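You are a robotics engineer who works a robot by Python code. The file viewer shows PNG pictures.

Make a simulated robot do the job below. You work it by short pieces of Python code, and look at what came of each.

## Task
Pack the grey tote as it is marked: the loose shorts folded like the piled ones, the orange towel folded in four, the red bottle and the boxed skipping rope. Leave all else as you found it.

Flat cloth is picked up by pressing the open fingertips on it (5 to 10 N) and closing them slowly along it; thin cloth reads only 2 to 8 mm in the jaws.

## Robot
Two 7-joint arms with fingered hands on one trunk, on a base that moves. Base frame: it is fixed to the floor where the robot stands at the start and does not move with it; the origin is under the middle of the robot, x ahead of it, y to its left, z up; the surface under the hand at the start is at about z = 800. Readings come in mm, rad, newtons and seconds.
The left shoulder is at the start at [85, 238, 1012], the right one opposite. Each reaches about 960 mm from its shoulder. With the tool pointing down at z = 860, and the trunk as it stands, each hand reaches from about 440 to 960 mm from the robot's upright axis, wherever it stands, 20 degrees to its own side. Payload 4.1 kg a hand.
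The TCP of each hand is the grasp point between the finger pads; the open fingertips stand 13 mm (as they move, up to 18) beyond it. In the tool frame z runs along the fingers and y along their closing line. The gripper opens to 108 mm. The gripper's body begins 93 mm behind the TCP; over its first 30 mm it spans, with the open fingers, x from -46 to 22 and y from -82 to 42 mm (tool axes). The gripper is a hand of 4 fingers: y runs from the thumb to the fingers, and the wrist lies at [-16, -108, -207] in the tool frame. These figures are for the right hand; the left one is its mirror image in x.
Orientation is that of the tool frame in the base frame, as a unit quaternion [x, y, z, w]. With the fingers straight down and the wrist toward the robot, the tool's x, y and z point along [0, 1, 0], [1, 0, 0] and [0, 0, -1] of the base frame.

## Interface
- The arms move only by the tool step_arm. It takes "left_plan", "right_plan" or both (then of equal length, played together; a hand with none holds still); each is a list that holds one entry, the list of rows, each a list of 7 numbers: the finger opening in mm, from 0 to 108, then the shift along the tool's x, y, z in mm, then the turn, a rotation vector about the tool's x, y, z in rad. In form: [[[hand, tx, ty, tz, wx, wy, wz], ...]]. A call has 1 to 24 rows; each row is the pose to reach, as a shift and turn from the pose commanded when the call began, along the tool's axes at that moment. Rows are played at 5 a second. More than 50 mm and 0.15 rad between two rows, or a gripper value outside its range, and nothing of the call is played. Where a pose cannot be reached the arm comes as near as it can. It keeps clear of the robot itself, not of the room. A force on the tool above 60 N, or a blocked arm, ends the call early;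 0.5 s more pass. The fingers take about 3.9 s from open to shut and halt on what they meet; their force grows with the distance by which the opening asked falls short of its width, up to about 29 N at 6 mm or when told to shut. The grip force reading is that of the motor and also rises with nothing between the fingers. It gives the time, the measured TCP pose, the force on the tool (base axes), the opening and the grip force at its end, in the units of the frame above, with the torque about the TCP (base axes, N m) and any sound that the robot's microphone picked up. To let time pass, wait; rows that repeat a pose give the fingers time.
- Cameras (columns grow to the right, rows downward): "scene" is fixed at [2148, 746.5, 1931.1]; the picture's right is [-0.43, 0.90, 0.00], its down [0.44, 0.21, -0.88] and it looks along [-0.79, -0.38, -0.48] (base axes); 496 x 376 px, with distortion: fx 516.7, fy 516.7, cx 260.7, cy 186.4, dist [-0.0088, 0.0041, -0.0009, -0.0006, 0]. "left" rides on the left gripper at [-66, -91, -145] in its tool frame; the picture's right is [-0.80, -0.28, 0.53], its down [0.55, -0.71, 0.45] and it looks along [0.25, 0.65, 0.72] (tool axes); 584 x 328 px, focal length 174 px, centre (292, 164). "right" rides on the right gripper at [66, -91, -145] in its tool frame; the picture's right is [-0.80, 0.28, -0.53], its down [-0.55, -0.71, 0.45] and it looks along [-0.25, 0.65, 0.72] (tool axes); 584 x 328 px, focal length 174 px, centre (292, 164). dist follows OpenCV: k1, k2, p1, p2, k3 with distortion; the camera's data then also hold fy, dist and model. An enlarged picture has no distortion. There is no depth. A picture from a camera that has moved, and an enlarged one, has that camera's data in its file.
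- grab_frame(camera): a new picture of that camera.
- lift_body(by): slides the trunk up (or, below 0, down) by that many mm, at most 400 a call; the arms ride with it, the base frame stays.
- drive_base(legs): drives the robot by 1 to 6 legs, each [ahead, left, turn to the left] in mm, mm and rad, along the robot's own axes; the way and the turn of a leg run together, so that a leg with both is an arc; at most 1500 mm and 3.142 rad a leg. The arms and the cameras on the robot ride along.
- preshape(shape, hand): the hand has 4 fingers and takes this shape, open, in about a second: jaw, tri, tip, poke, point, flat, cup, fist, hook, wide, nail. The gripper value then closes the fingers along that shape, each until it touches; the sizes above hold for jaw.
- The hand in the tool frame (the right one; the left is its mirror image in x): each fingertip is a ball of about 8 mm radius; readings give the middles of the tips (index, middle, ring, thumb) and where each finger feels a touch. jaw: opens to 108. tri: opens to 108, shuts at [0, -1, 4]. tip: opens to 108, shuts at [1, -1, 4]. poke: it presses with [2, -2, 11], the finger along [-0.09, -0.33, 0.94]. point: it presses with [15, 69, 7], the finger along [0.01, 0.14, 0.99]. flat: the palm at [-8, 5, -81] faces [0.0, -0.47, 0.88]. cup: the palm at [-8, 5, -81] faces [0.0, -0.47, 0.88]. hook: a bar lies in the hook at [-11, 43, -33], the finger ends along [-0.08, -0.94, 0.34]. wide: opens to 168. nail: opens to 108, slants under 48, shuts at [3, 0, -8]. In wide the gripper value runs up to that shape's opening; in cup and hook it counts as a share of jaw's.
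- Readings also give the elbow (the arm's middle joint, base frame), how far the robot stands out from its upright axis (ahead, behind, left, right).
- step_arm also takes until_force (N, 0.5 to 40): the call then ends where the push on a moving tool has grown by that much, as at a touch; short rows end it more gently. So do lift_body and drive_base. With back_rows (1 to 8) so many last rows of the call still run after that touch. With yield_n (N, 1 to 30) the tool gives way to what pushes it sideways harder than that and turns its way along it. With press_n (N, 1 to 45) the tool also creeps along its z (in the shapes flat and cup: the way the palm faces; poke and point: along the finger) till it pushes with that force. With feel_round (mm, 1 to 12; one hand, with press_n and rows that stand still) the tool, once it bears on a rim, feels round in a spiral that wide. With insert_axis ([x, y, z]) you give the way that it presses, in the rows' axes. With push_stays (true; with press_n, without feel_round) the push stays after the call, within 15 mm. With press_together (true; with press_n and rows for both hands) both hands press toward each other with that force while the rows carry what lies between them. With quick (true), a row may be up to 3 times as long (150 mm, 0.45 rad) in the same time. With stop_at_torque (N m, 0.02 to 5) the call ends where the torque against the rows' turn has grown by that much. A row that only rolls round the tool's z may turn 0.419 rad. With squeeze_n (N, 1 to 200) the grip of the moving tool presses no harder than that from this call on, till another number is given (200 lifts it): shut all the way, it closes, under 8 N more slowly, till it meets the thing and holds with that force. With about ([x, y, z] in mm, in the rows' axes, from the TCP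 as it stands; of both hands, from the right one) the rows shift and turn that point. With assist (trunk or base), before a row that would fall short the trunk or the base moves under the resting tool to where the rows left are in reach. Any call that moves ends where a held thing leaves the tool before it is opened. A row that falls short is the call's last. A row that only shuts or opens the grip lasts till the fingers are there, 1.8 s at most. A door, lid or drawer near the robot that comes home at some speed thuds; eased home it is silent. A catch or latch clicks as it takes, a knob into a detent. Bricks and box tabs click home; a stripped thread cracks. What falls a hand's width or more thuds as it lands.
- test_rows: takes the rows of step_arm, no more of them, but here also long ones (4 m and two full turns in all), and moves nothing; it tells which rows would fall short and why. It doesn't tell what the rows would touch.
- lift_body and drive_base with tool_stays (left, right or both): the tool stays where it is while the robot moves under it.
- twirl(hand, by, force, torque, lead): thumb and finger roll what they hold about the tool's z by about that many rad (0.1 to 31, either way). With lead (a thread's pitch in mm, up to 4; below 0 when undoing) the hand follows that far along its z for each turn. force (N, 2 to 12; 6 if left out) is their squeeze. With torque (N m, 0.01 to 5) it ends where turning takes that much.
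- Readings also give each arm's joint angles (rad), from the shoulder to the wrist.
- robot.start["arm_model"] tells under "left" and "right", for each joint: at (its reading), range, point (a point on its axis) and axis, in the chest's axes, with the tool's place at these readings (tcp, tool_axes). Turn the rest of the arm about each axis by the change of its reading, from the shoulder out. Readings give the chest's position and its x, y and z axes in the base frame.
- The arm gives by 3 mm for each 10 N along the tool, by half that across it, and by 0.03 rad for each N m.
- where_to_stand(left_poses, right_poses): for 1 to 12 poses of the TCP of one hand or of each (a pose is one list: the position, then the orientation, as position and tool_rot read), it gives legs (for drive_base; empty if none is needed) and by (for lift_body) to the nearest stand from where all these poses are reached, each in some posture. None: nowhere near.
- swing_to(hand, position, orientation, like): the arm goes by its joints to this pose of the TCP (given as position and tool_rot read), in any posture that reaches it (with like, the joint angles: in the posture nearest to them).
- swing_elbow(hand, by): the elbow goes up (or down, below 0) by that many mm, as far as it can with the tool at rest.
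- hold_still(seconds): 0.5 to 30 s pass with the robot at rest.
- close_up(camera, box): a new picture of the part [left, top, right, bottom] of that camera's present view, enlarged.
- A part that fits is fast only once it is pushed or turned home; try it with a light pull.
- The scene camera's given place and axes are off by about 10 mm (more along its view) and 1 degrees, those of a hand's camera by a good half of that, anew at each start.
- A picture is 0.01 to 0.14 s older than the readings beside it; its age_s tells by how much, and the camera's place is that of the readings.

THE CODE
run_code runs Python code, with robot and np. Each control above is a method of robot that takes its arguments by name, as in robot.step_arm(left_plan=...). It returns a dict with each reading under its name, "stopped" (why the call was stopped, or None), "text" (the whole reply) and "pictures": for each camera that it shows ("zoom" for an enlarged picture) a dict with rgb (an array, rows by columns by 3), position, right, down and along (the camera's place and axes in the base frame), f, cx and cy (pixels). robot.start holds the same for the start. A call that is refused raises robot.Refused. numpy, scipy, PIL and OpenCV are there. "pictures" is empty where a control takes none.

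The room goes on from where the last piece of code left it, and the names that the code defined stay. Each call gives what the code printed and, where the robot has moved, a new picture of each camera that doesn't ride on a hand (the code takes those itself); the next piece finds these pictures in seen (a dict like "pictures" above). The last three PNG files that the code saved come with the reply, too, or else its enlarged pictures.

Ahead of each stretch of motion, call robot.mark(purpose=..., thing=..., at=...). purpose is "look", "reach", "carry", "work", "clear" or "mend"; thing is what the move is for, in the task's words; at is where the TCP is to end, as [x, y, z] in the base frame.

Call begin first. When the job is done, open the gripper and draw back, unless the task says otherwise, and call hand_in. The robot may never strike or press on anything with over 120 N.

Request:
begin()

```text
The code runs in /workdir/runs/start0.
t: 0.0
left_position: [557.4, 379.7, 981.8]
left_tool_rot: [0.707, 0.707, -0.001, -0.001]
left_force: [0.0, 0.0, 0.0]
left_moment: [0.0, 0.0, 0.0]
left_opening: 107.7
left_gripper_force: 0.1
left_shape: jaw
left_fingertips: [[-9.2, 61.4, 3.9], [9.9, 62.4, 4.2], [27.6, 61.5, -0.2], [7.2, -60.5, 2.5]]
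left_joint angles: [0.744, 1.285, -0.093, 2.236, 1.285, -1.77, 0.866]
left_elbow: [253.0, 581.0, 975.0]
right_position: [647.9, -163.2, 1028.9]
right_tool_rot: [0.707, 0.707, -0.001, -0.001]
right_force: [0.0, 0.0, 0.0]
right_moment: [0.0, 0.0, 0.0]
right_opening: 108.0
right_gripper_force: 0.1
right_shape: jaw
right_fingertips: [[8.6, 61.5, 3.9], [-9.6, 61.9, 3.9], [-27.6, 62.2, -0.1], [-7.4, -61.2, 2.2]]
right_joint angles: [1.548, 1.018, -0.829, 1.614, -1.887, 1.656, -2.283]
right_elbow: [396.0, -453.0, 1109.0]
trunk travel left (down, up): [-513.0, 427.0]
robot x, y, heading: [0.9, -3.7, -0.002]
stands out: [730.0, 290.0, 660.0, 530.0]
chest position: [4.0, 0.8, 1005.7]
chest axes: [[1.0, 0.0, -0.004], [0.0, 1.0, -0.0007], [0.004, 0.0007, 1.0]]
at 0 s; pictures: scene
```

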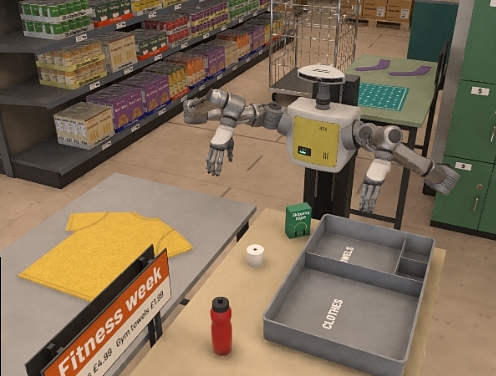

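```python
from PIL import Image
import json
print(robot.start.keys())
print({k:v for k,v in robot.start.items() if k not in ('pictures','text')})
def save(p,name,scale=1):
    im=Image.fromarray(p['rgb'])
    if scale!=1: im=im.resize((int(im.width*scale),int(im.height*scale)),Image.LANCZOS)
    im.save(name)
def caminfo(p): return {k:(np.round(v,4).tolist() if isinstance(v,(np.ndarray,list)) else v) for k,v in p.items() if k!='rgb'}
s=robot.grab_frame(camera='scene')['pictures']['scene']; save(s,'scene.png',2.5); print(caminfo(s))
l=robot.grab_frame(camera='left')['pictures']['left']; save(l,'left.png',2); print(caminfo(l))
r=robot.grab_frame(camera='right')['pictures']['right']; save(r,'right.png',2); print(caminfo(r))
```

```text
dict_keys(['stopped', 'text', 't', 'left_position', 'left_tool_rot', 'left_force', 'left_moment', 'left_opening', 'left_gripper_force', 'left_shape', 'left_fingertips', 'left_joint angles', 'left_elbow', 'right_position', 'right_tool_rot', 'right_force', 'right_moment', 'right_opening', 'right_gripper_force', 'right_shape', 'right_fingertips', 'right_joint angles', 'right_elbow', 'trunk travel left (down, up)', 'robot x, y, heading', 'stands out', 'chest position', 'chest axes', 'pictures', 'arm_model'])
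{'stopped': None, 't': 0.0, 'left_position': [557.4, 379.7, 981.8], 'left_tool_rot': [0.707, 0.707, -0.001, -0.001], 'left_force': [0.0, 0.0, 0.0], 'left_moment': [0.0, 0.0, 0.0], 'left_opening': 107.7, 'left_gripper_force': 0.1, 'left_shape': 'jaw', 'left_fingertips': [[-9.2, 61.4, 3.9], [9.9, 62.4, 4.2], [27.6, 61.5, -0.2], [7.2, -60.5, 2.5]], 'left_joint angles': [0.744, 1.285, -0.093, 2.236, 1.285, -1.77, 0.866], 'left_elbow': [253.0, 581.0, 975.0], 'right_position': [647.9, -163.2, 1028.9], 'right_tool_rot': [0.707, 0.707, -0.001, -0.001], 'right_force': [0.0, 0.0, 0.0], 'right_moment': [0.0, 0.0, 0.0], 'right_opening': 108.0, 'right_gripper_force': 0.1, 'right_shape': 'jaw', 'right_fingertips': [[8.6, 61.5, 3.9], [-9.6, 61.9, 3.9], [-27.6, 62.2, -0.1], [-7.4, -61.2, 2.2]], 'right_joint angles': [1.548, 1.018, -0.829, 1.614, -1.887, 1.656, -2.283], 'right_elbow': [396.0, -453.0, 1109.0], 'trunk travel left (down, up)': [-513.0, 427.0], 'robot x, y, heading': [0.9, -3.7, -0.002], 'stands out': [730.0, 290.0, 660.0, 530.0], 'chest position': [4.0, 0.8, 1005.7], 'chest axes': [[1.0, 0.0, -0.004], [0.0, 1.0, -0.0007], [0.004, 0.0007, 1.0]], 'arm_model': {'left': {'at': [0.74334, 1.28526, -0.0918, 2.23489, 1.28439, -1.76924, 0.86586], 'range': [[-1.15192, 2.96706], [-0.40143, 2.56563], [-2.56563, 2.56563], [0.03491, 2.51327], [-2.86234, 2.86234], [-2.00713, 2.00713], [-3.00197, 3.00197]], 'point': [[66.0, 164.9, 0.7], [80.7, 236.8, 6.3], [123.7, 342.1, -9.8], [248.8, 580.4, -29.2], [314.0, 519.8, 35.8], [439.9, 394.3, 187.6], [473.3, 394.3, 143.9]], 'axis': [[0.0012, -0.9551, -0.2962], [0.7336, -0.2005, 0.6493], [-0.3746, -0.9165, 0.1402], [0.4974, -0.3263, -0.8038], [-0.3853, 0.7471, -0.5417], [-0.6051, -0.6477, -0.463], [-0.6072, -0.0008, 0.7946]], 'slides': [False, False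, False, False, False, False, False], 'tcp': [549.5, 378.3, -18.7], 'tool_axes': [[-0.0002, 1.0, 0.0009], [1.0, 0.0002, 0.0067], [0.0067, 0.0009, -1.0]]}, 'right': {'at': [1.54811, 1.0184, -0.82938, 1.61443, -1.886, 1.65684, -2.28341], 'range': [[-1.15192, 2.96706], [-0.40143, 2.56563], [-2.56563, 2.56563], [0.03491, 2.51327], [-2.86234, 2.86234], [-2.00713, 2.00713], [-3.00197, 3.00197]], 'point': [[66.0, -166.4, 0.4], [87.6, -233.7, 20.8], [174.0, -306.6, 41.5], [391.3, -453.5, 104.9], [464.9, -392.9, 160.3], [530.2, -181.2, 234.7], [563.5, -181.1, 190.9]], 'axis': [[-0.0012, -0.9556, 0.2948], [-0.0189, -0.2947, -0.9554], [0.752, -0.6339, 0.1807], [-0.431, -0.2655, 0.8624], [0.4655, 0.7534, 0.4645], [-0.6013, 0.6543, -0.4586], [0.6069, 0.0008, -0.7948]], 'slides': [False, False, False, False, False, False, False], 'tcp': [639.7, -164.8, 28.4], 'tool_axes': [[0.0001, 1.0, 0.0011], [1.0, -0.0001, 0.0064], [0.0064, 0.0011, -1.0]]}}}
{'position': [2148.0, 746.5, 1931.1], 'right': [-0.4323, 0.9017, 0.0], 'down': [0.4358, 0.2089, -0.8755], 'along': [-0.7894, -0.3784, -0.4833], 'f': 516.7, 'cx': 260.7, 'cy': 186.4, 'fy': 516.7, 'dist': [-0.0088, 0.0041, -0.0009, -0.0006, 0.0], 'model': 'radial', 'age_s': 0.021}
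{'position': [465.6, 313.9, 1127.0], 'right': [-0.2832, -0.7982, -0.5317], 'down': [-0.7066, 0.5485, -0.4471], 'along': [0.6485, 0.2491, -0.7193], 'f': 174.5, 'cx': 292.0, 'cy': 164.0, 'age_s': 0.042}
{'position': [556.2, -97.5, 1172.6], 'right': [0.2838, -0.7977, 0.5322], 'down': [-0.7064, -0.5492, -0.4465], 'along': [0.6484, -0.2492, -0.7194], 'f': 174.5, 'cx': 292.0, 'cy': 164.0, 'age_s': 0.041}
at 0 s; pictures: scene.png, left.png, right.png
```

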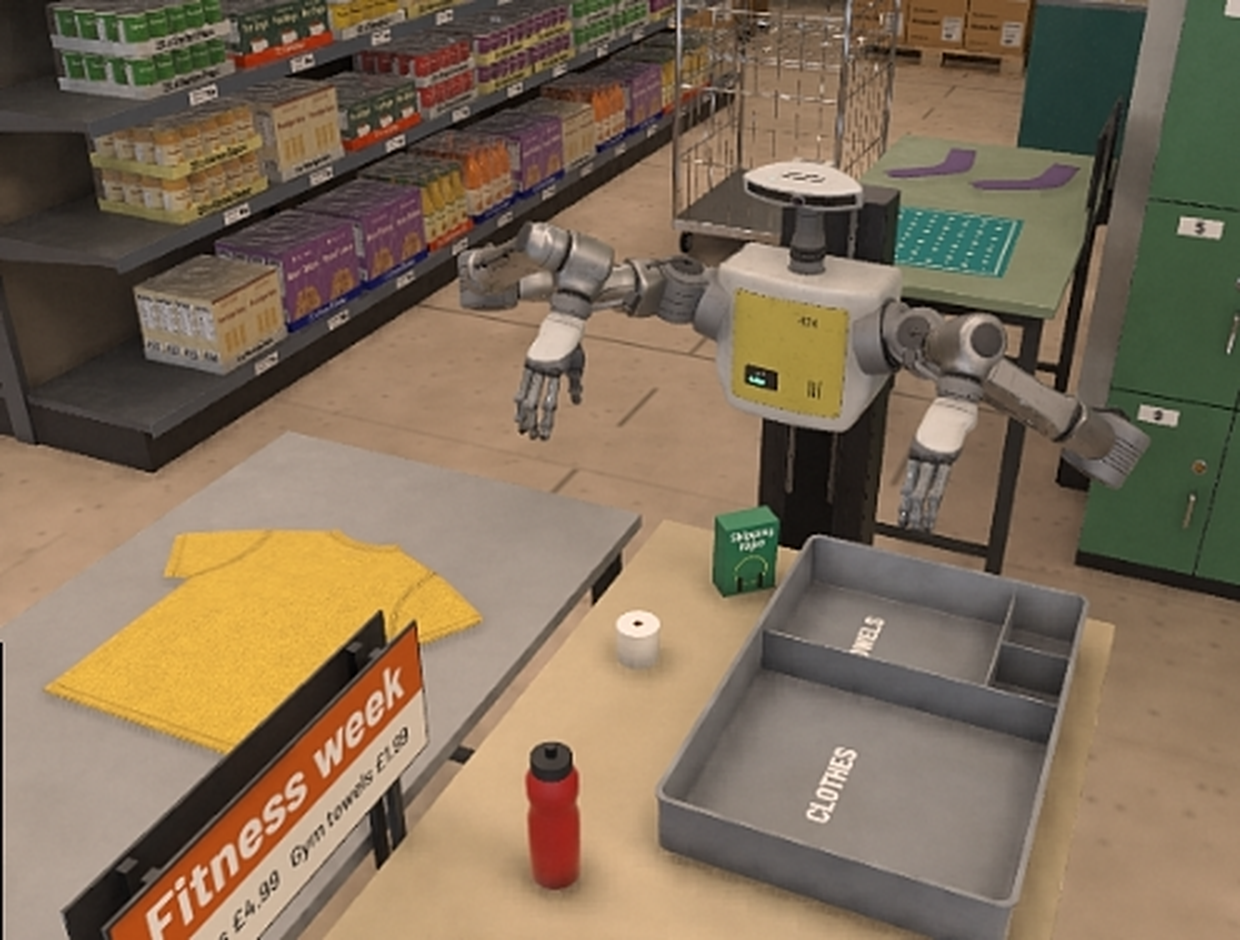

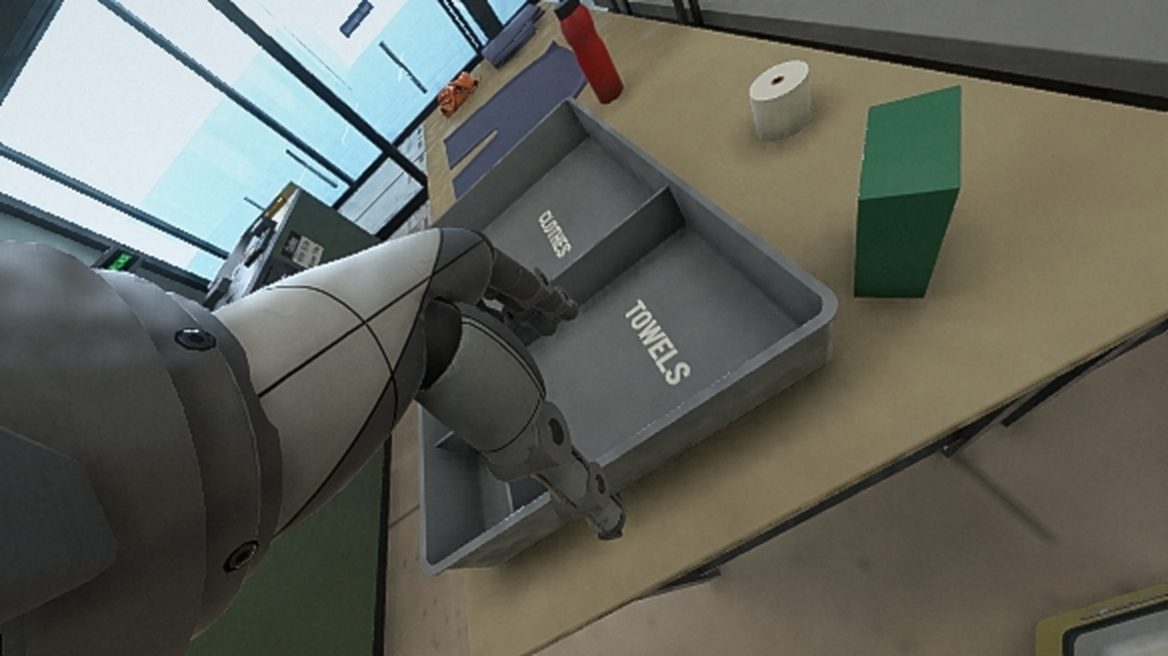

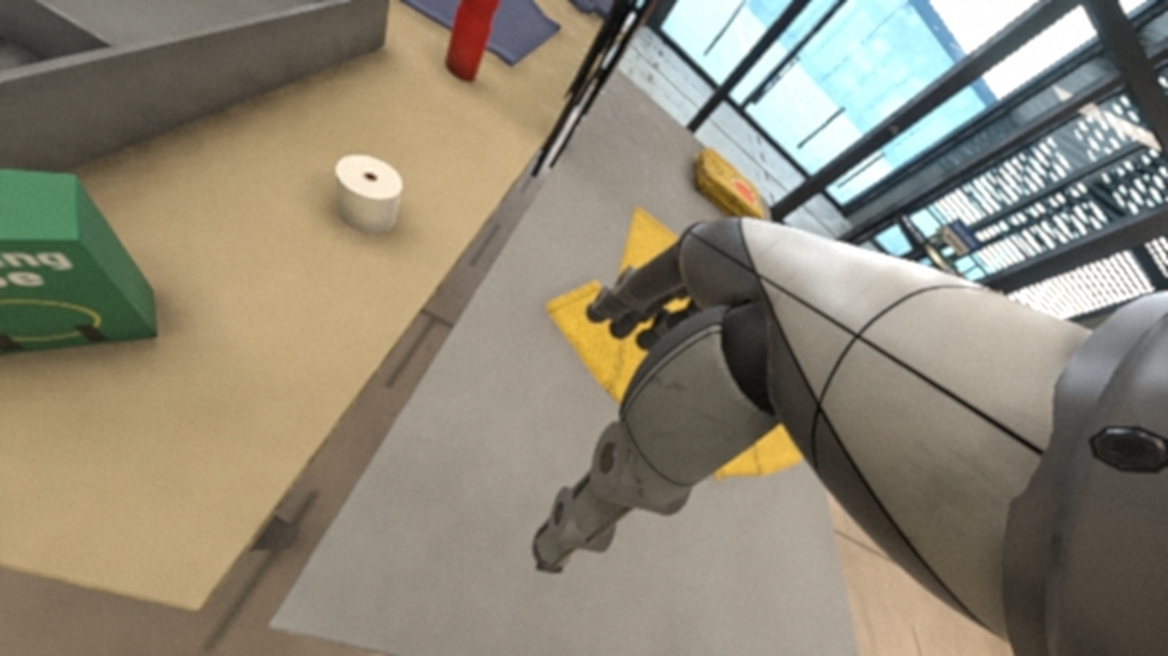

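```python
z=robot.close_up(camera='left',box=[200,0,320,100])['pictures']['zoom']; save(z,'z1.png',1); print(z['rgb'].shape,caminfo(z)); zl1=z
z=robot.close_up(camera='left',box=[195,190,295,300])['pictures']['zoom']; save(z,'z2.png',1); print(z['rgb'].shape,caminfo(z))
z=robot.close_up(camera='scene',box=[370,210,450,300])['pictures']['zoom']; save(z,'z3.png',1); print(z['rgb'].shape,caminfo(z))
```

```text
(328, 584, 3) {'position': [465.6, 313.9, 1127.0], 'right': [-0.2832, -0.7982, -0.5317], 'down': [-0.7066, 0.5485, -0.4471], 'along': [0.6485, 0.2491, -0.7193], 'f': 572.4, 'cx': 397.0, 'cy': 537.9, 'age_s': 0.042}
(328, 584, 3) {'position': [465.6, 313.9, 1127.0], 'right': [-0.2832, -0.7982, -0.5317], 'down': [-0.7066, 0.5485, -0.4471], 'along': [0.6485, 0.2491, -0.7193], 'f': 520.4, 'cx': 432.1, 'cy': -77.5, 'age_s': 0.042}
(375, 496, 3) {'position': [2148.0, 746.5, 1931.1], 'right': [-0.4323, 0.9017, 0.0], 'down': [0.4358, 0.2089, -0.8755], 'along': [-0.7894, -0.3784, -0.4833], 'f': 2147.2, 'cx': -373.6, 'cy': -98.5, 'age_s': 0.021}
at 0 s; pictures: z1.png, z2.png, z3.png
```

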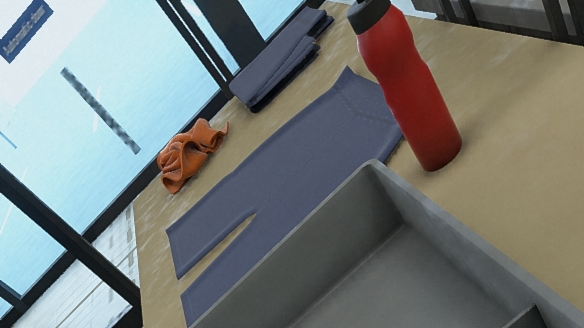

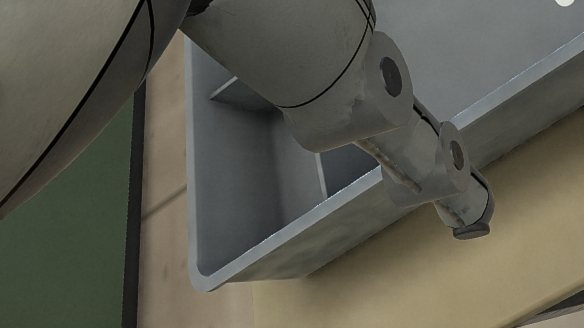

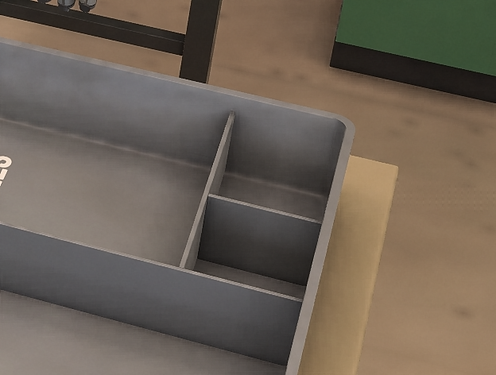

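```python
import cv2
from scipy.spatial.transform import Rotation as Rot
from PIL import ImageDraw
def cam_axes(p): return np.array([p['right'],p['down'],p['along']],float)
def proj(p,P):
    P=np.asarray(P,float); c=(P-np.array(p['position']))@cam_axes(p).T
    x=c[...,0]/c[...,2]; y=c[...,1]/c[...,2]
    if p.get('dist') is not None:
        k1,k2,p1,p2,k3=p['dist']; r2=x*x+y*y; f=1+k1*r2+k2*r2*r2+k3*r2**3
        x,y=x*f+2*p1*x*y+p2*(r2+2*x*x), y*f+p1*(r2+2*y*y)+2*p2*x*y
    uv=np.stack([x*p['f']+p['cx'],y*p.get('fy',p['f'])+p['cy']],-1)
    uv[c[...,2]<=1]=-1e4
    return uv
def ray(p,u,v):
    x=(u-p['cx'])/p['f']; y=(v-p['cy'])/p.get('fy',p['f'])
    if p.get('dist') is not None:
        x,y=cv2.undistortPoints(np.array([[[x,y]]],float),np.eye(3),np.array(p['dist'],float))[0,0]
    d=np.array([x,y,1.])@cam_axes(p); return d/np.linalg.norm(d)
def hit(p,u,v,z=800):
    d=ray(p,u,v); o=np.array(p['position']); return o+d*(z-o[2])/d[2]
def tri(obs):
    A=np.zeros((3,3)); b=np.zeros(3)
    for p,u,v in obs:
        d=ray(p,u,v); M=np.eye(3)-np.outer(d,d); A+=M; b+=M@np.array(p['position'])
    X=np.linalg.solve(A,b)
    res=[np.linalg.norm(np.cross(X-np.array(p['position']),ray(p,u,v))) for p,u,v in obs]
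    return np.round(X,1),np.round(res,1)
def topview(p,xr,yr,z=800,res=1.0,grid=100,name=None,gain=1.0):
    # picture: x up, y to the left
    xs=np.arange(xr[1],xr[0],-res); ys=np.arange(yr[1],yr[0],-res)
    X,Y=np.meshgrid(xs,ys,indexing='ij'); P=np.stack([X,Y,np.full_like(X,z,dtype=float)],-1)
    uv=proj(p,P).astype(np.float32)
    im=cv2.remap(np.ascontiguousarray(p['rgb']),uv[...,0]-0.5,uv[...,1]-0.5,cv2.INTER_CUBIC)
    if gain!=1: im=np.clip(im*float(gain),0,255).astype(np.uint8)
    I=Image.fromarray(im); d=ImageDraw.Draw(I)
    if grid:
        for x in range(int(np.ceil(xr[0]/grid)*grid),int(xr[1]),grid):
            r_=(xr[1]-x)/res; d.line([(0,r_),(8,r_)],fill=(255,255,0)); d.text((10,r_-5),str(x),fill=(255,255,0))
            for y in range(int(np.ceil(yr[0]/grid)*grid),int(yr[1]),grid):
                c_=(yr[1]-y)/res; d.line([(c_-3,r_),(c_+3,r_)],fill=(0,255,255)); d.line([(c_,r_-3),(c_,r_+3)],fill=(0,255,255))
        for y in range(int(np.ceil(yr[0]/grid)*grid),int(yr[1]),grid):
            c_=(yr[1]-y)/res; d.text((c_-8,2),str(y),fill=(255,255,0))
    if name: I.save(name)
    return I
S0,L0,R0=s,l,r
topview(s,(300,1500),(-500,800),res=1.4,name='ts.png')
topview(l,(300,2700),(-400,900),res=2.4,name='tl.png')
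topview(zl1,(1100,2900),(-400,900),res=2,name='tz.png')
# triangulate
print('roll top',tri([(s,638/2.5,623/2.5),(l,777/2,79/2),(r,370/2,176/2)]))
print('table corner near right',tri([(s,663/2.5,520/2.5),(r,199/2,610/2)]))
print('table corner near left',tri([(s,1114/2.5,625/2.5),(l,471/2,680/2)]))
```

```text
roll top (array([837.7,  88.4, 866.1]), array([ 9.4,  6.4, 12.4]))
table corner near right (array([496.7, -42.8, 814.7]), array([16.9, 16.9]))
table corner near left (array([467.8, 681.3, 800.6]), array([15.7, 15.7]))
at 0 s; pictures: ts.png, tl.png, tz.png
```

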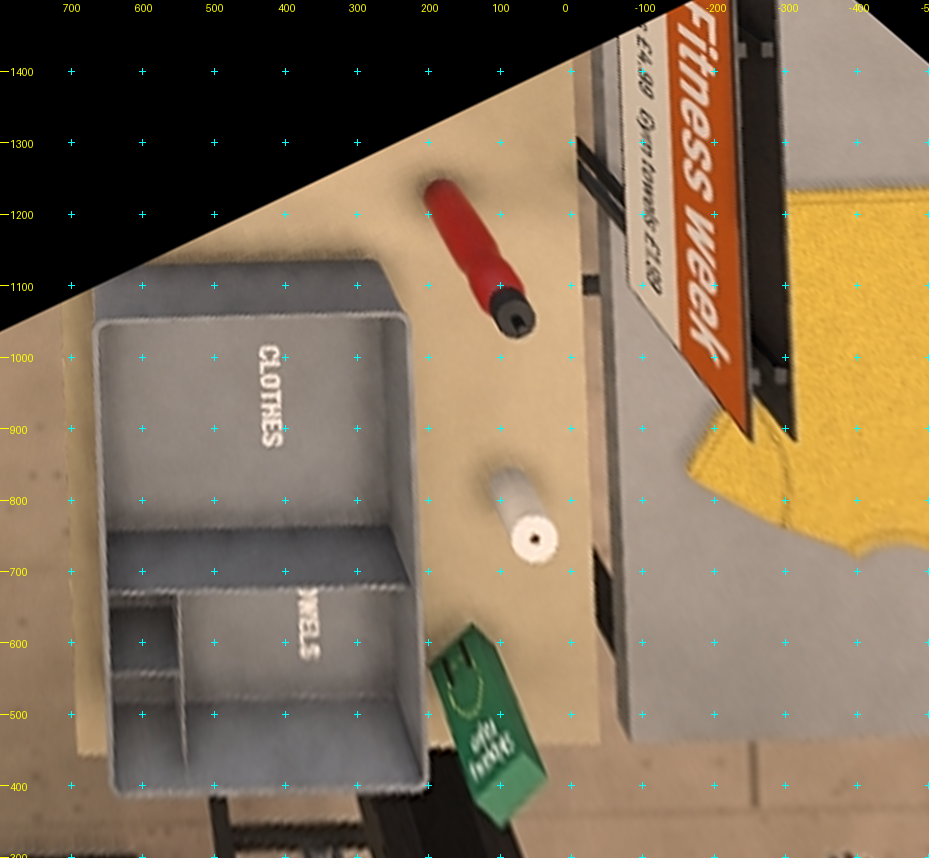

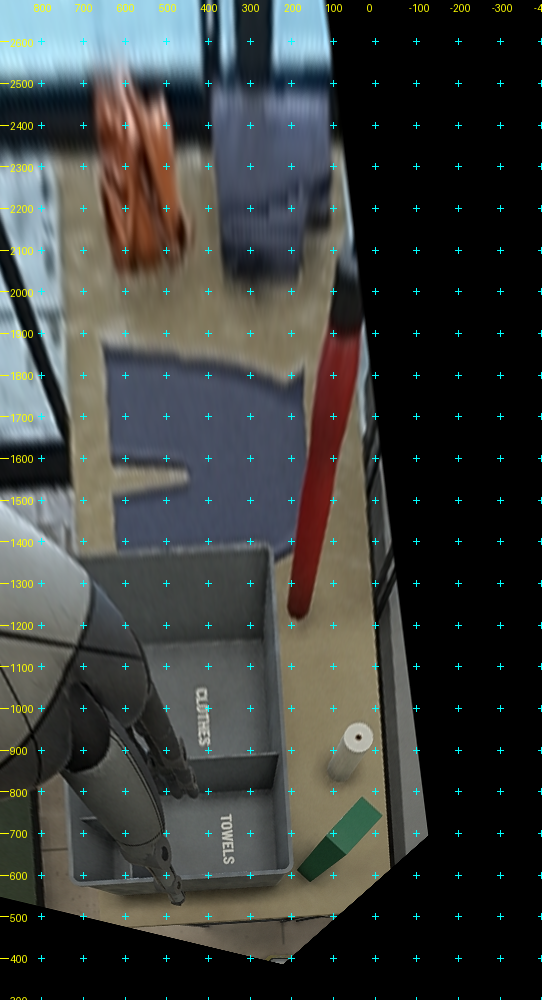

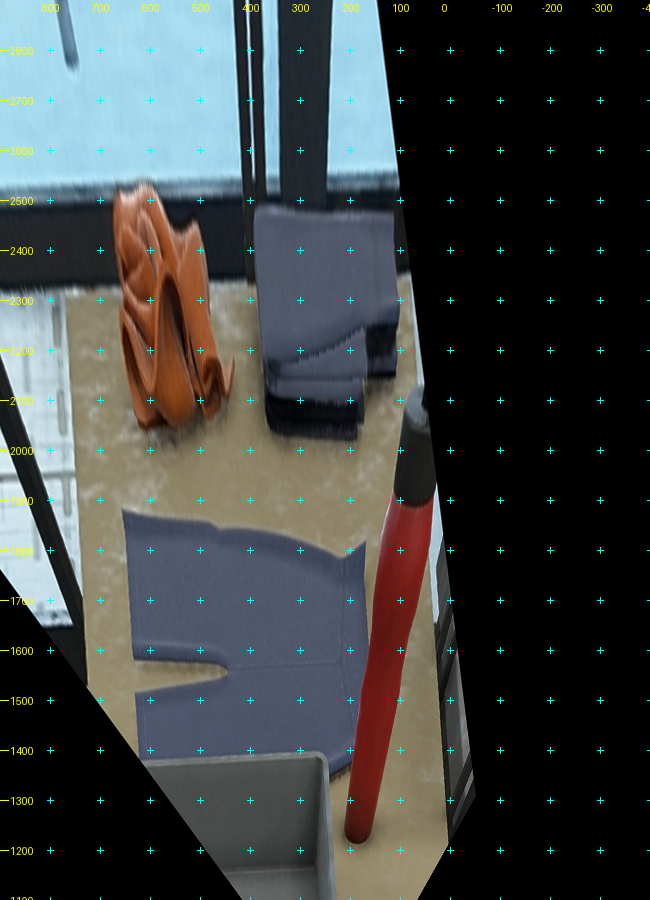

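```python
topview(s,(-2500,1500),(-1500,2000),z=0,res=4,grid=500,name='fs.png')
topview(l,(-500,5000),(-1000,4000),z=0,res=6,grid=500,name='fl.png',gain=1.5)
z=robot.close_up(camera='left',box=[40,60,260,328])['pictures']['zoom']; save(z,'z1.png',2)
```

```text
at 0 s; pictures: fs.png, fl.png, z1.png
```

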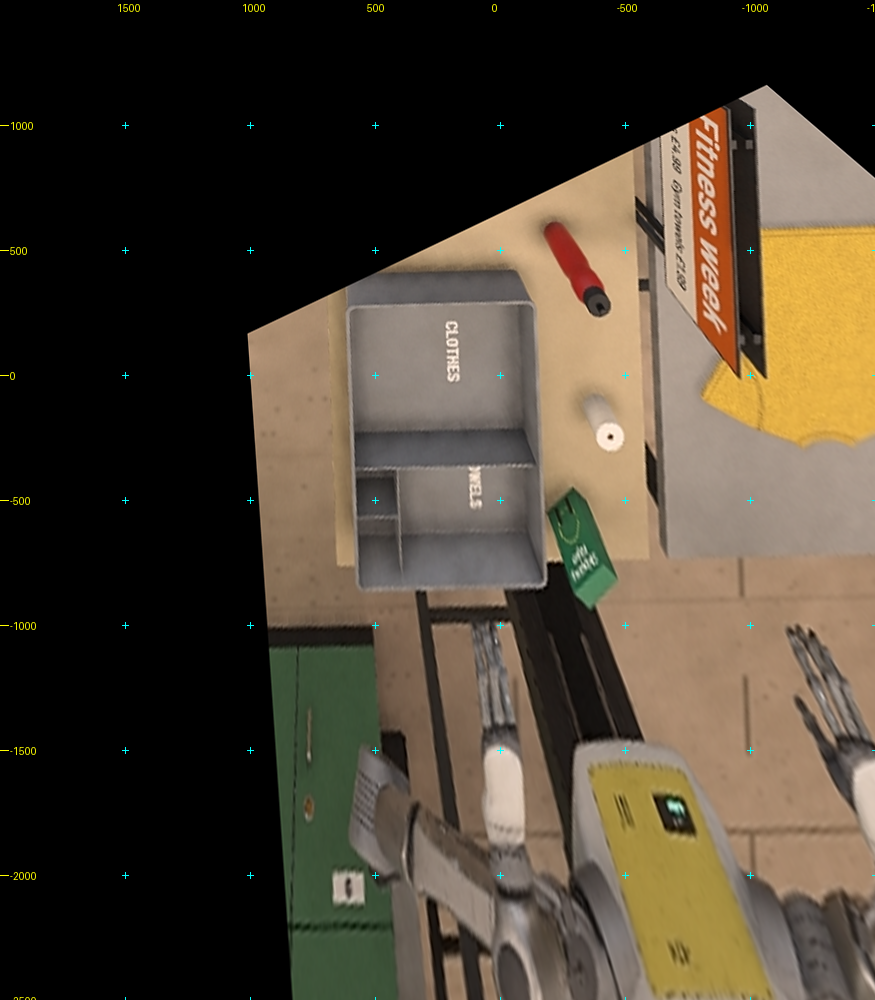

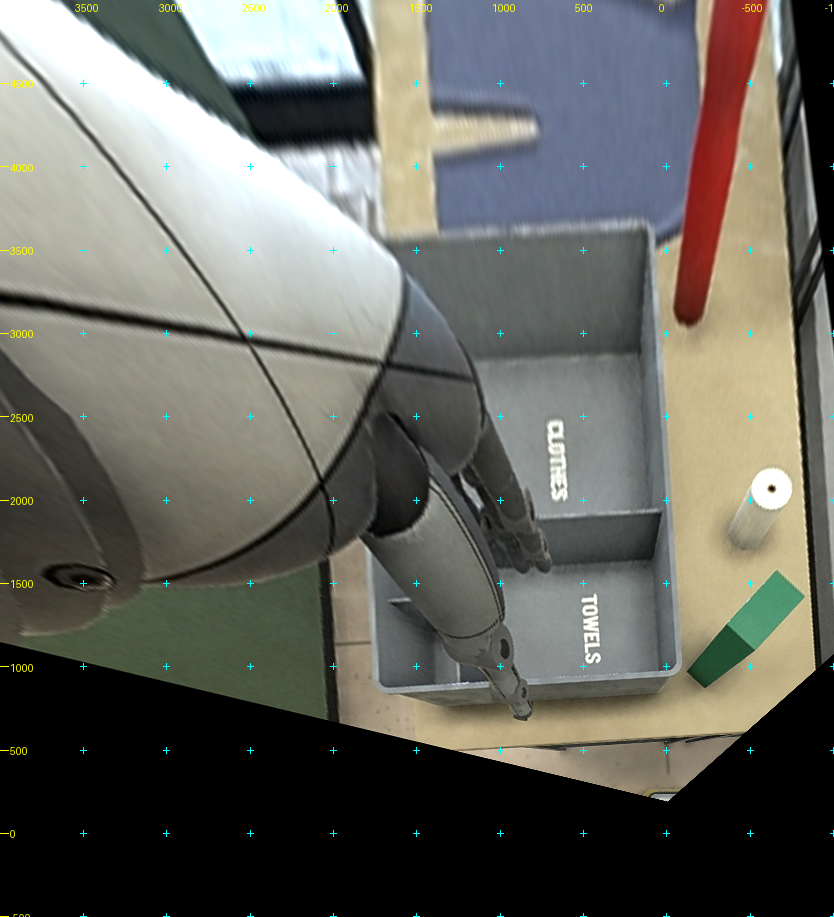

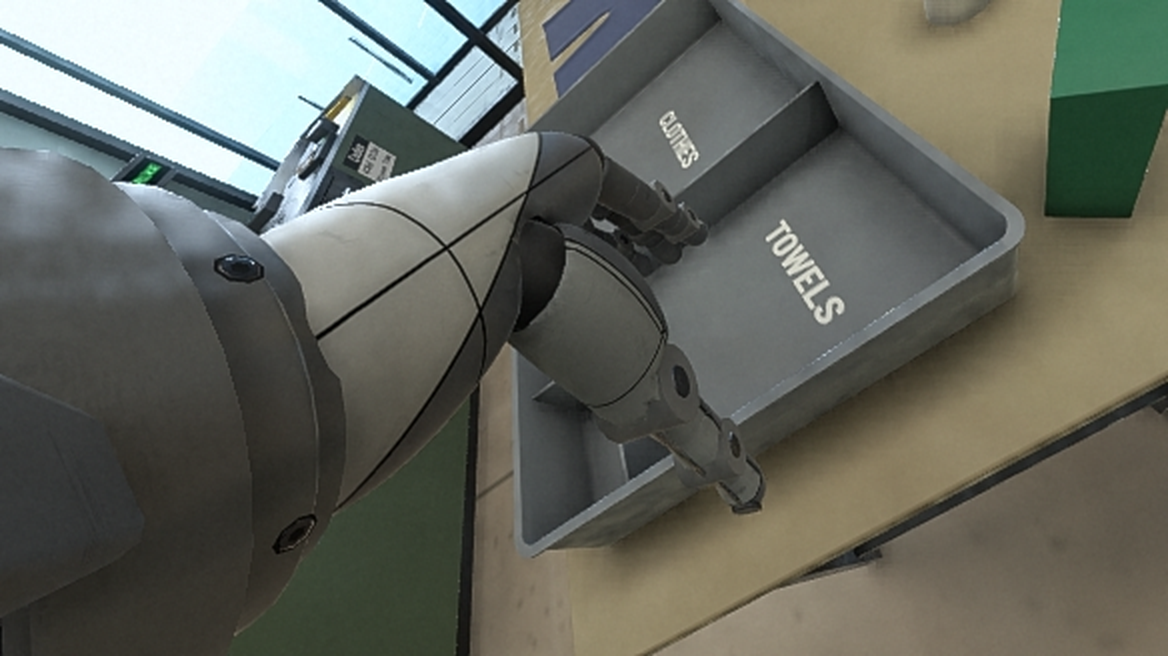

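```python
import time
def hires(cam,k=3,box=None):
    base=robot.grab_frame(camera=cam)['pictures'][cam]
    H,W=base['rgb'].shape[:2]
    if box is None: box=[0,0,W,H]
    out=np.zeros((int(H*k),int(W*k),3),np.uint8)
    P=dict(base); P['f']=base['f']*k; P['cx']=base['cx']*k; P['cy']=base['cy']*k
    if 'fy' in P: P['fy']=P['f']
    P['dist']=None
    out[:]=cv2.resize(base['rgb'],(out.shape[1],out.shape[0]),interpolation=cv2.INTER_CUBIC)
    tw,th=W/k,H/k
    nx=int(np.ceil((box[2]-box[0])/(tw-3)-1e-6)); ny=int(np.ceil((box[3]-box[1])/(th-3)-1e-6))
    if box==[0,0,W,H]: nx=ny=int(np.ceil(k))
    xs=np.linspace(box[0],max(box[0],box[2]-tw),nx); ys=np.linspace(box[1],max(box[1],box[3]-th),ny)
    for x0 in xs:
        for y0 in ys:
            x0=min(x0,W-tw); y0=min(y0,H-th)
            z=robot.close_up(camera=cam,box=[float(x0),float(y0),float(x0+tw),float(y0+th)])['pictures']['zoom']
            sc=P['f']/z['f']
            M=np.array([[sc,0,P['cx']-sc*z['cx']+0.5*sc-0.5],[0,sc,P['cy']-sc*z['cy']+0.5*sc-0.5]])
            w=cv2.warpAffine(z['rgb'],M,(out.shape[1],out.shape[0]),flags=cv2.INTER_LINEAR,borderMode=cv2.BORDER_REPLICATE)
            m=cv2.warpAffine(np.ones(z['rgb'].shape[:2],np.uint8),M,(out.shape[1],out.shape[0]),flags=cv2.INTER_NEAREST)
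            out[m>0]=w[m>0]
    P['rgb']=out
    return P
t0=time.time()
HL0=hires('left',3); print(time.time()-t0); HR0=hires('right',3); HS0=hires('scene',3)
save(HL0,'hl.png'); save(HS0,'hs.png')
```

```text
9.469629049301147
at 0 s; pictures: hl.png, hs.png
```

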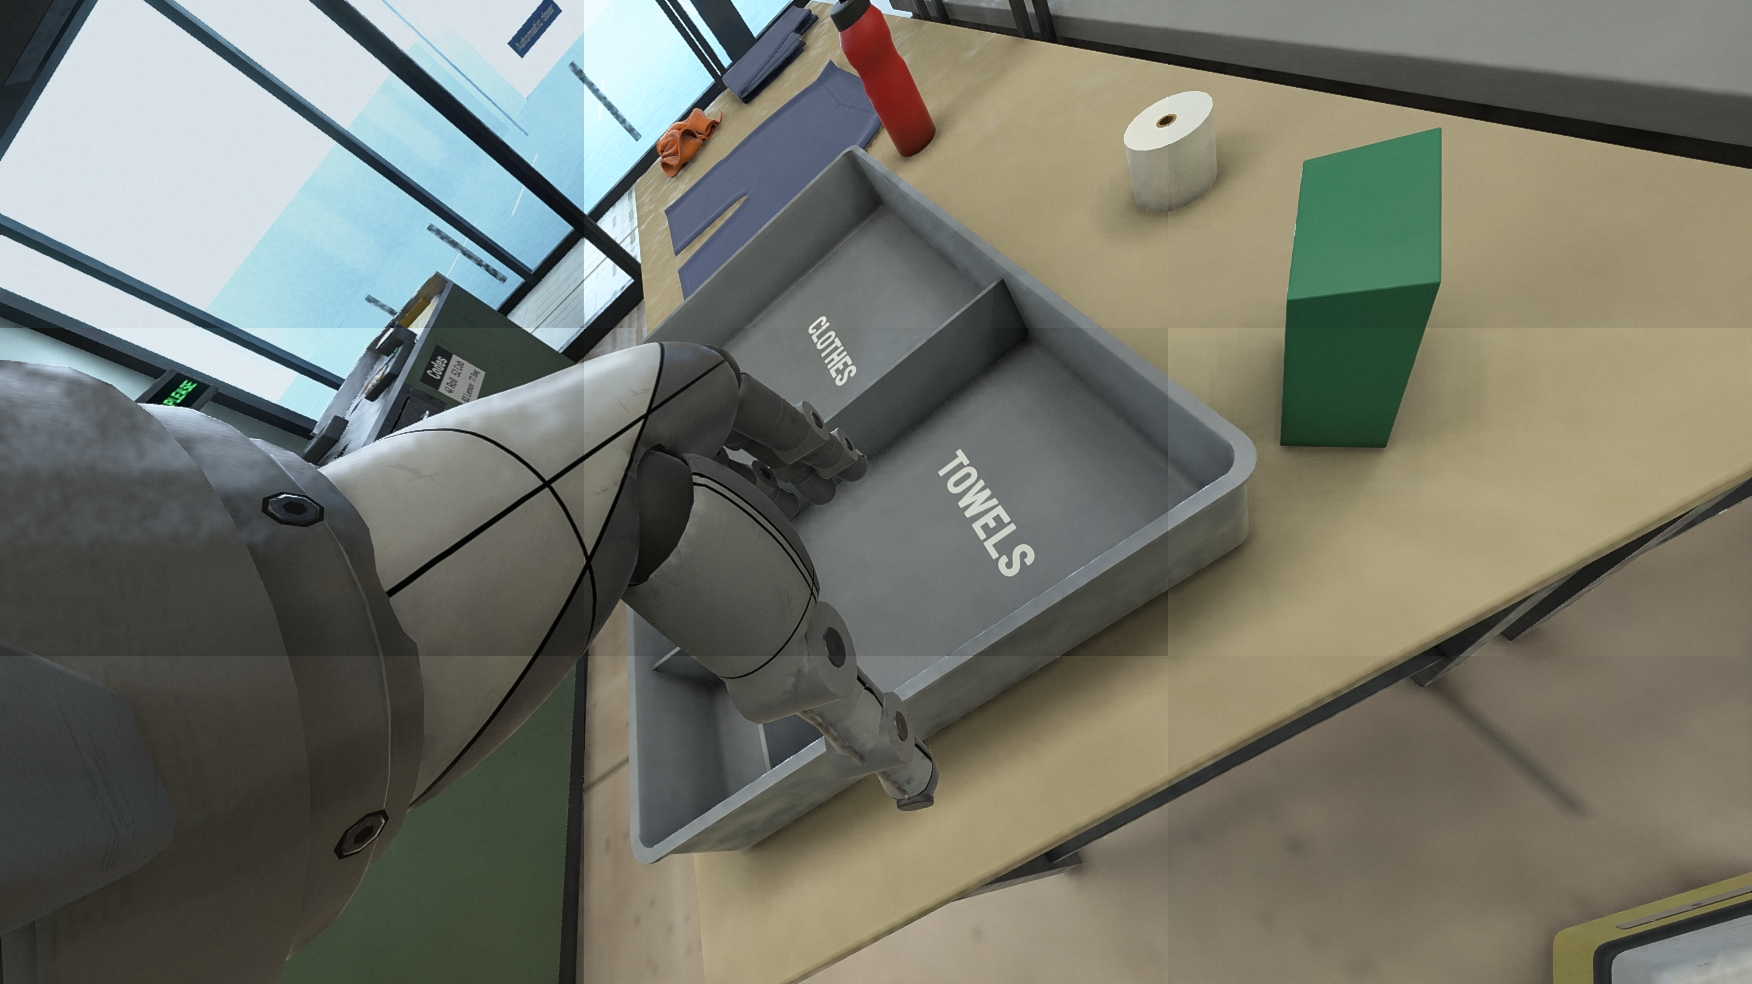

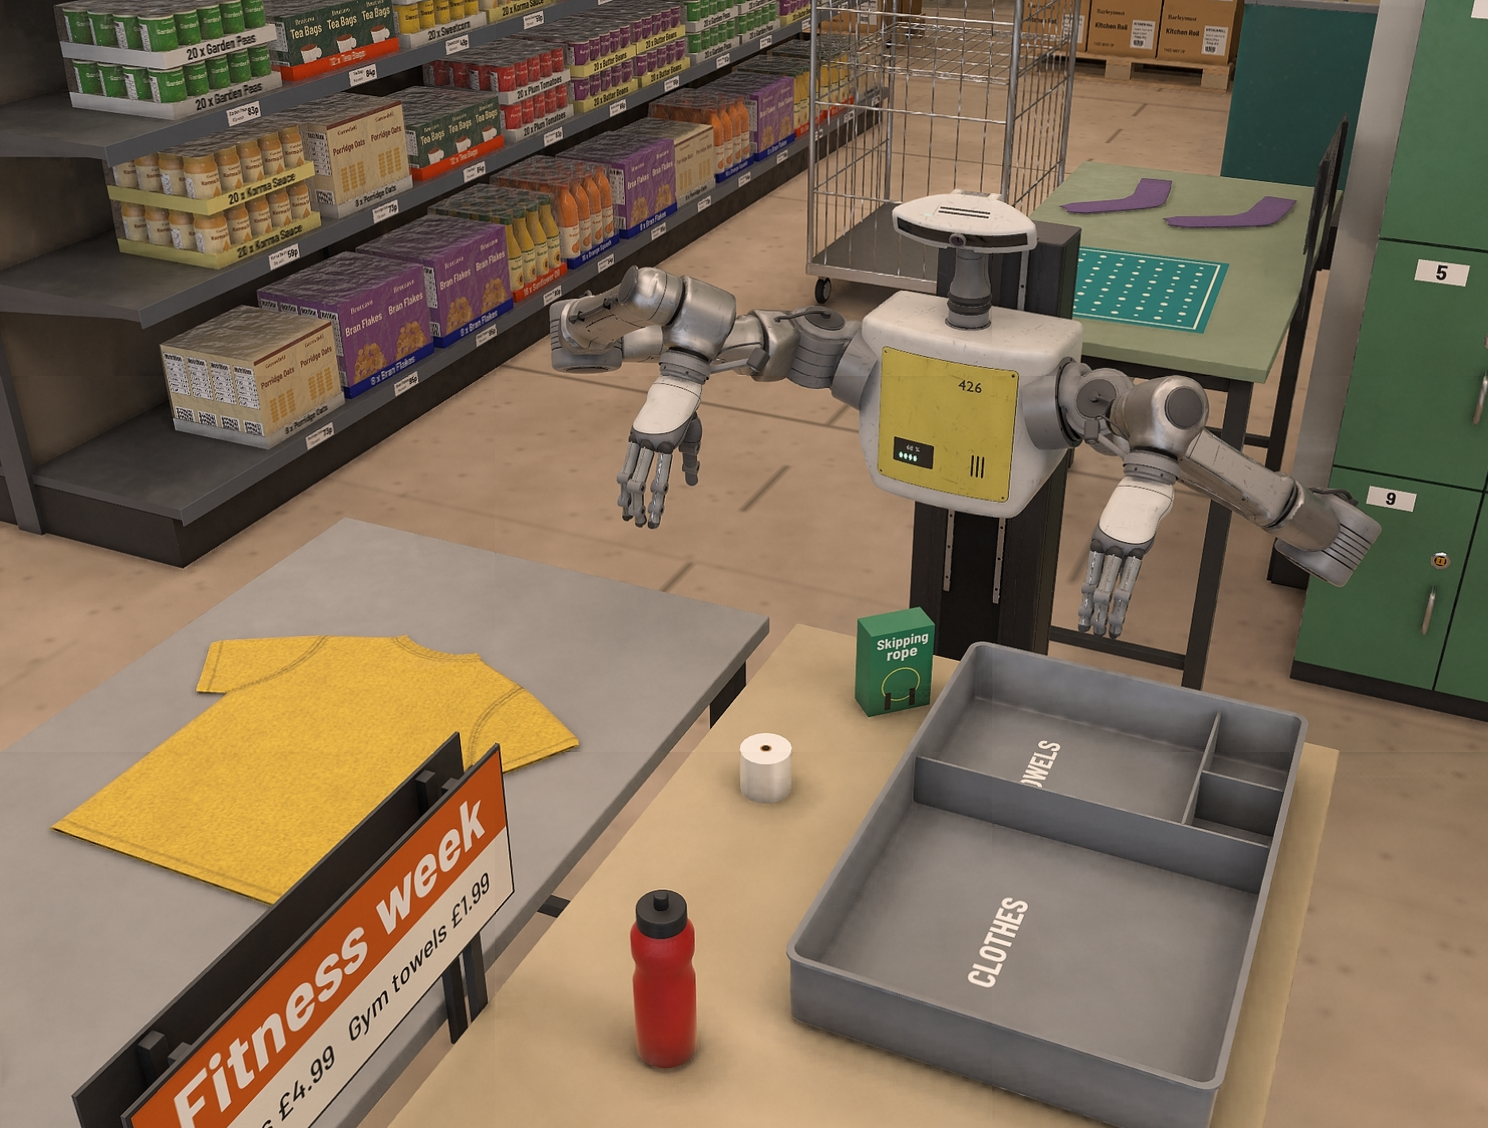

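```python
ST=dict(robot.start)
def upd(o,show=True):
    global ST
    for k,v in o.items():
        if k not in('pictures',): ST[k]=v
    if show: brief(o)
    return o
def brief(o):
    print('t',o.get('t'),'stopped',o.get('stopped'),'| base',o.get('robot x, y, heading'),'chest',o.get('chest position'))
    for h in('left','right'):
        if h+'_position' in o: print(' ',h,o[h+'_position'],o[h+'_tool_rot'],'F',o[h+'_force'],'open',o[h+'_opening'],'gf',o[h+'_gripper_force'],'elb',o.get(h+'_elbow'))
    known=('t:','left_','right_','trunk','robot x','stands','chest')
    ex=[ln for ln in o.get('text','').split('\n') if ln.strip() and not ln.startswith(known)]
    if ex: print('  ##',' / '.join(ex))
robot.mark(purpose='reach',thing='loose shorts',at=[557,1070,982])
o=upd(robot.drive_base(legs=[[0,690,0]]))
print(o['text'])
HR1=hires('right',2); HL1=hires('left',2)
save(HR1,'hr.png'); save(HL1,'hl.png')
```

```text
t 4.2 stopped None | base [5.6, 700.7, -0.013] chest [8.4, 701.3, 1005.7]
  left [567.3, 1072.9, 981.5] [0.712, 0.702, -0.001, 0.0] F [1.3, -0.5, 0.4] open 107.7 gf 0.0 elb [265.0, 1278.0, 975.0]
  right [649.7, 528.4, 1029.0] [0.712, 0.702, -0.001, 0.0] F [-0.1, 1.1, 0.2] open 108.0 gf 0.2 elb [394.0, 242.0, 1109.0]
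t: 4.2
left_position: [567.3, 1072.9, 981.5]
left_tool_rot: [0.712, 0.702, -0.001, 0.0]
left_force: [1.3, -0.5, 0.4]
left_moment: [0.0, 0.32, 0.06]
left_opening: 107.7
left_gripper_force: 0.0
left_shape: jaw
left_fingertips: [[-9.2, 61.4, 3.9], [9.9, 62.4, 4.2], [27.6, 61.5, -0.2], [7.2, -60.5, 2.5]]
left_joint angles: [0.744, 1.285, -0.093, 2.232, 1.285, -1.768, 0.864]
left_elbow: [265.0, 1278.0, 975.0]
right_position: [649.7, 528.4, 1029.0]
right_tool_rot: [0.712, 0.702, -0.001, 0.0]
right_force: [-0.1, 1.1, 0.2]
right_moment: [-0.21, 0.17, -0.16]
right_opening: 108.0
right_gripper_force: 0.2
right_shape: jaw
right_fingertips: [[8.6, 61.5, 3.9], [-9.6, 61.9, 3.9], [-27.6, 62.2, -0.1], [-7.4, -61.2, 2.2]]
right_joint angles: [1.548, 1.018, -0.831, 1.614, -1.885, 1.658, -2.283]
right_elbow: [394.0, 242.0, 1109.0]
trunk travel left (down, up): [-513.0, 427.0]
robot x, y, heading: [5.6, 700.7, -0.013]
stands out: [730.0, 290.0, 660.0, 530.0]
chest position: [8.4, 701.3, 1005.7]
chest axes: [[0.9999, -0.014, -0.004], [0.014, 0.9999, -0.0011], [0.004, 0.0011, 1.0]]
at 4 s; pictures: scene, hr.png, hl.png
```

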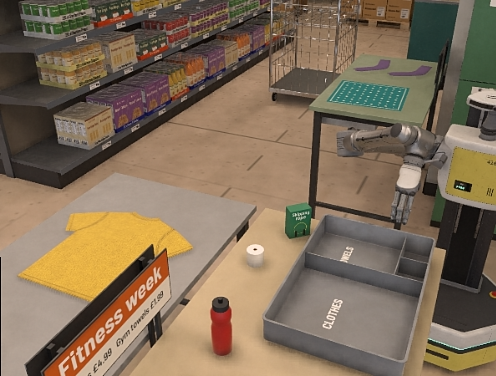

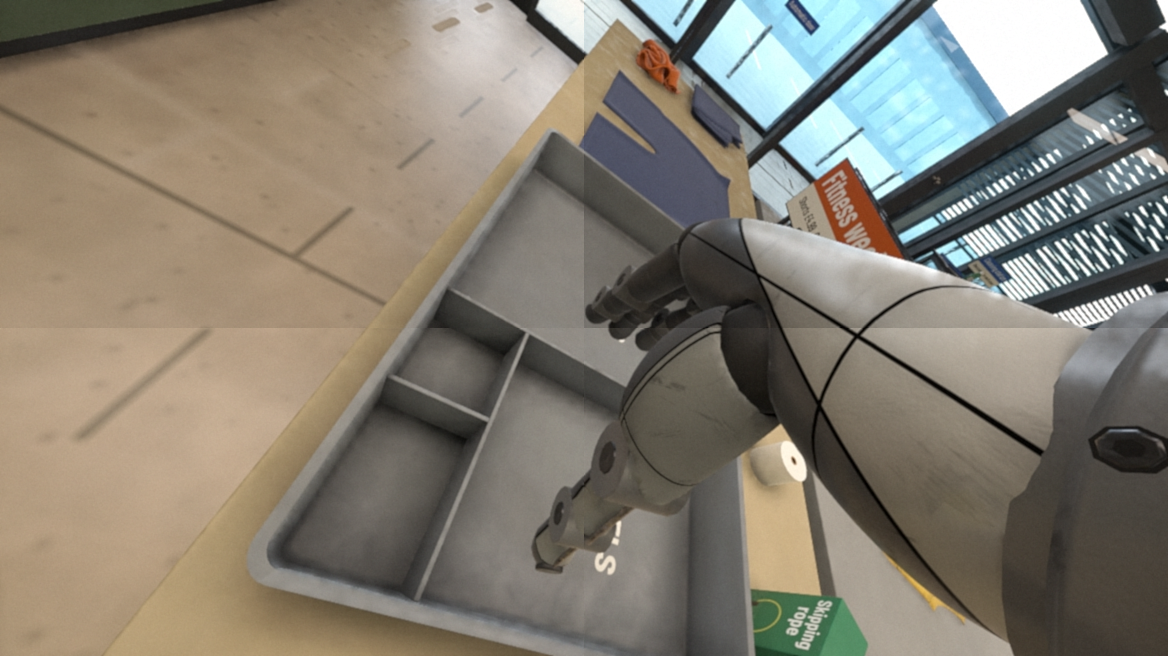

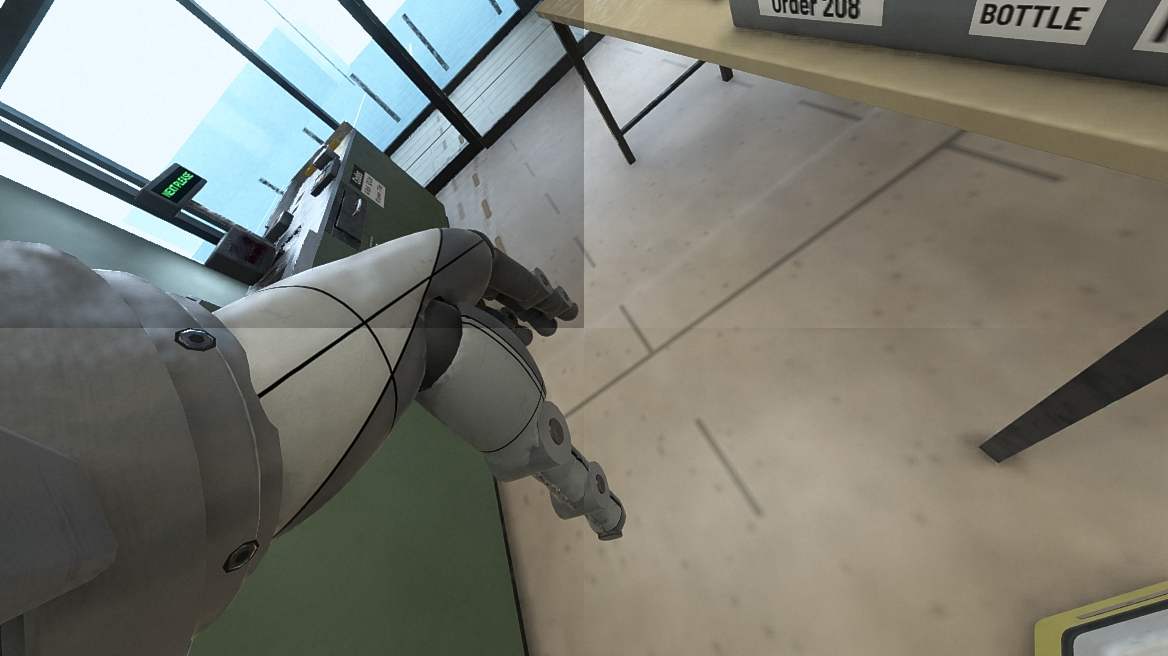

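```python
a=topview(HL1,(-200,4000),(0,2600),z=0,res=6,grid=500,gain=1.3); b=topview(HR1,(-200,4000),(0,2600),z=0,res=6,grid=500)
def hcat(ims,name):
    W=sum(i.width for i in ims); H=max(i.height for i in ims); o=Image.new('RGB',(W,H)); x=0
    for i in ims: o.paste(i,(x,0)); x+=i.width
    o.save(name)
hcat([a,b],'f.png')
topview(HR1,(400,2500),(-100,800),z=800,res=2,name='t.png')
# tote corners by triangulation between left cam (start) and right cam (now)
print('div/back top',tri([(HL0,1003,280),(HS0,918,757)]))
print('pocket divider at outer wall top',tri([(HL0,654,668),(HR1,387,377)]))
print('outer corner',tri([(HL0,645,858),(HR1,253,575)]))
print('far back corner',tri([(HL0,853,147),(HS0,790,953)]))
```

```text
div/back top (array([782.9, 258.4, 880.2]), array([6., 6.]))
pocket divider at outer wall top (array([674.6, 626.8, 866.1]), array([5.4, 5.4]))
outer corner (array([543.5, 615. , 886. ]), array([7.3, 7.3]))
far back corner (array([1139.4,  269.5,  886.3]), array([2., 2.]))
at 4 s; pictures: f.png, t.png
```

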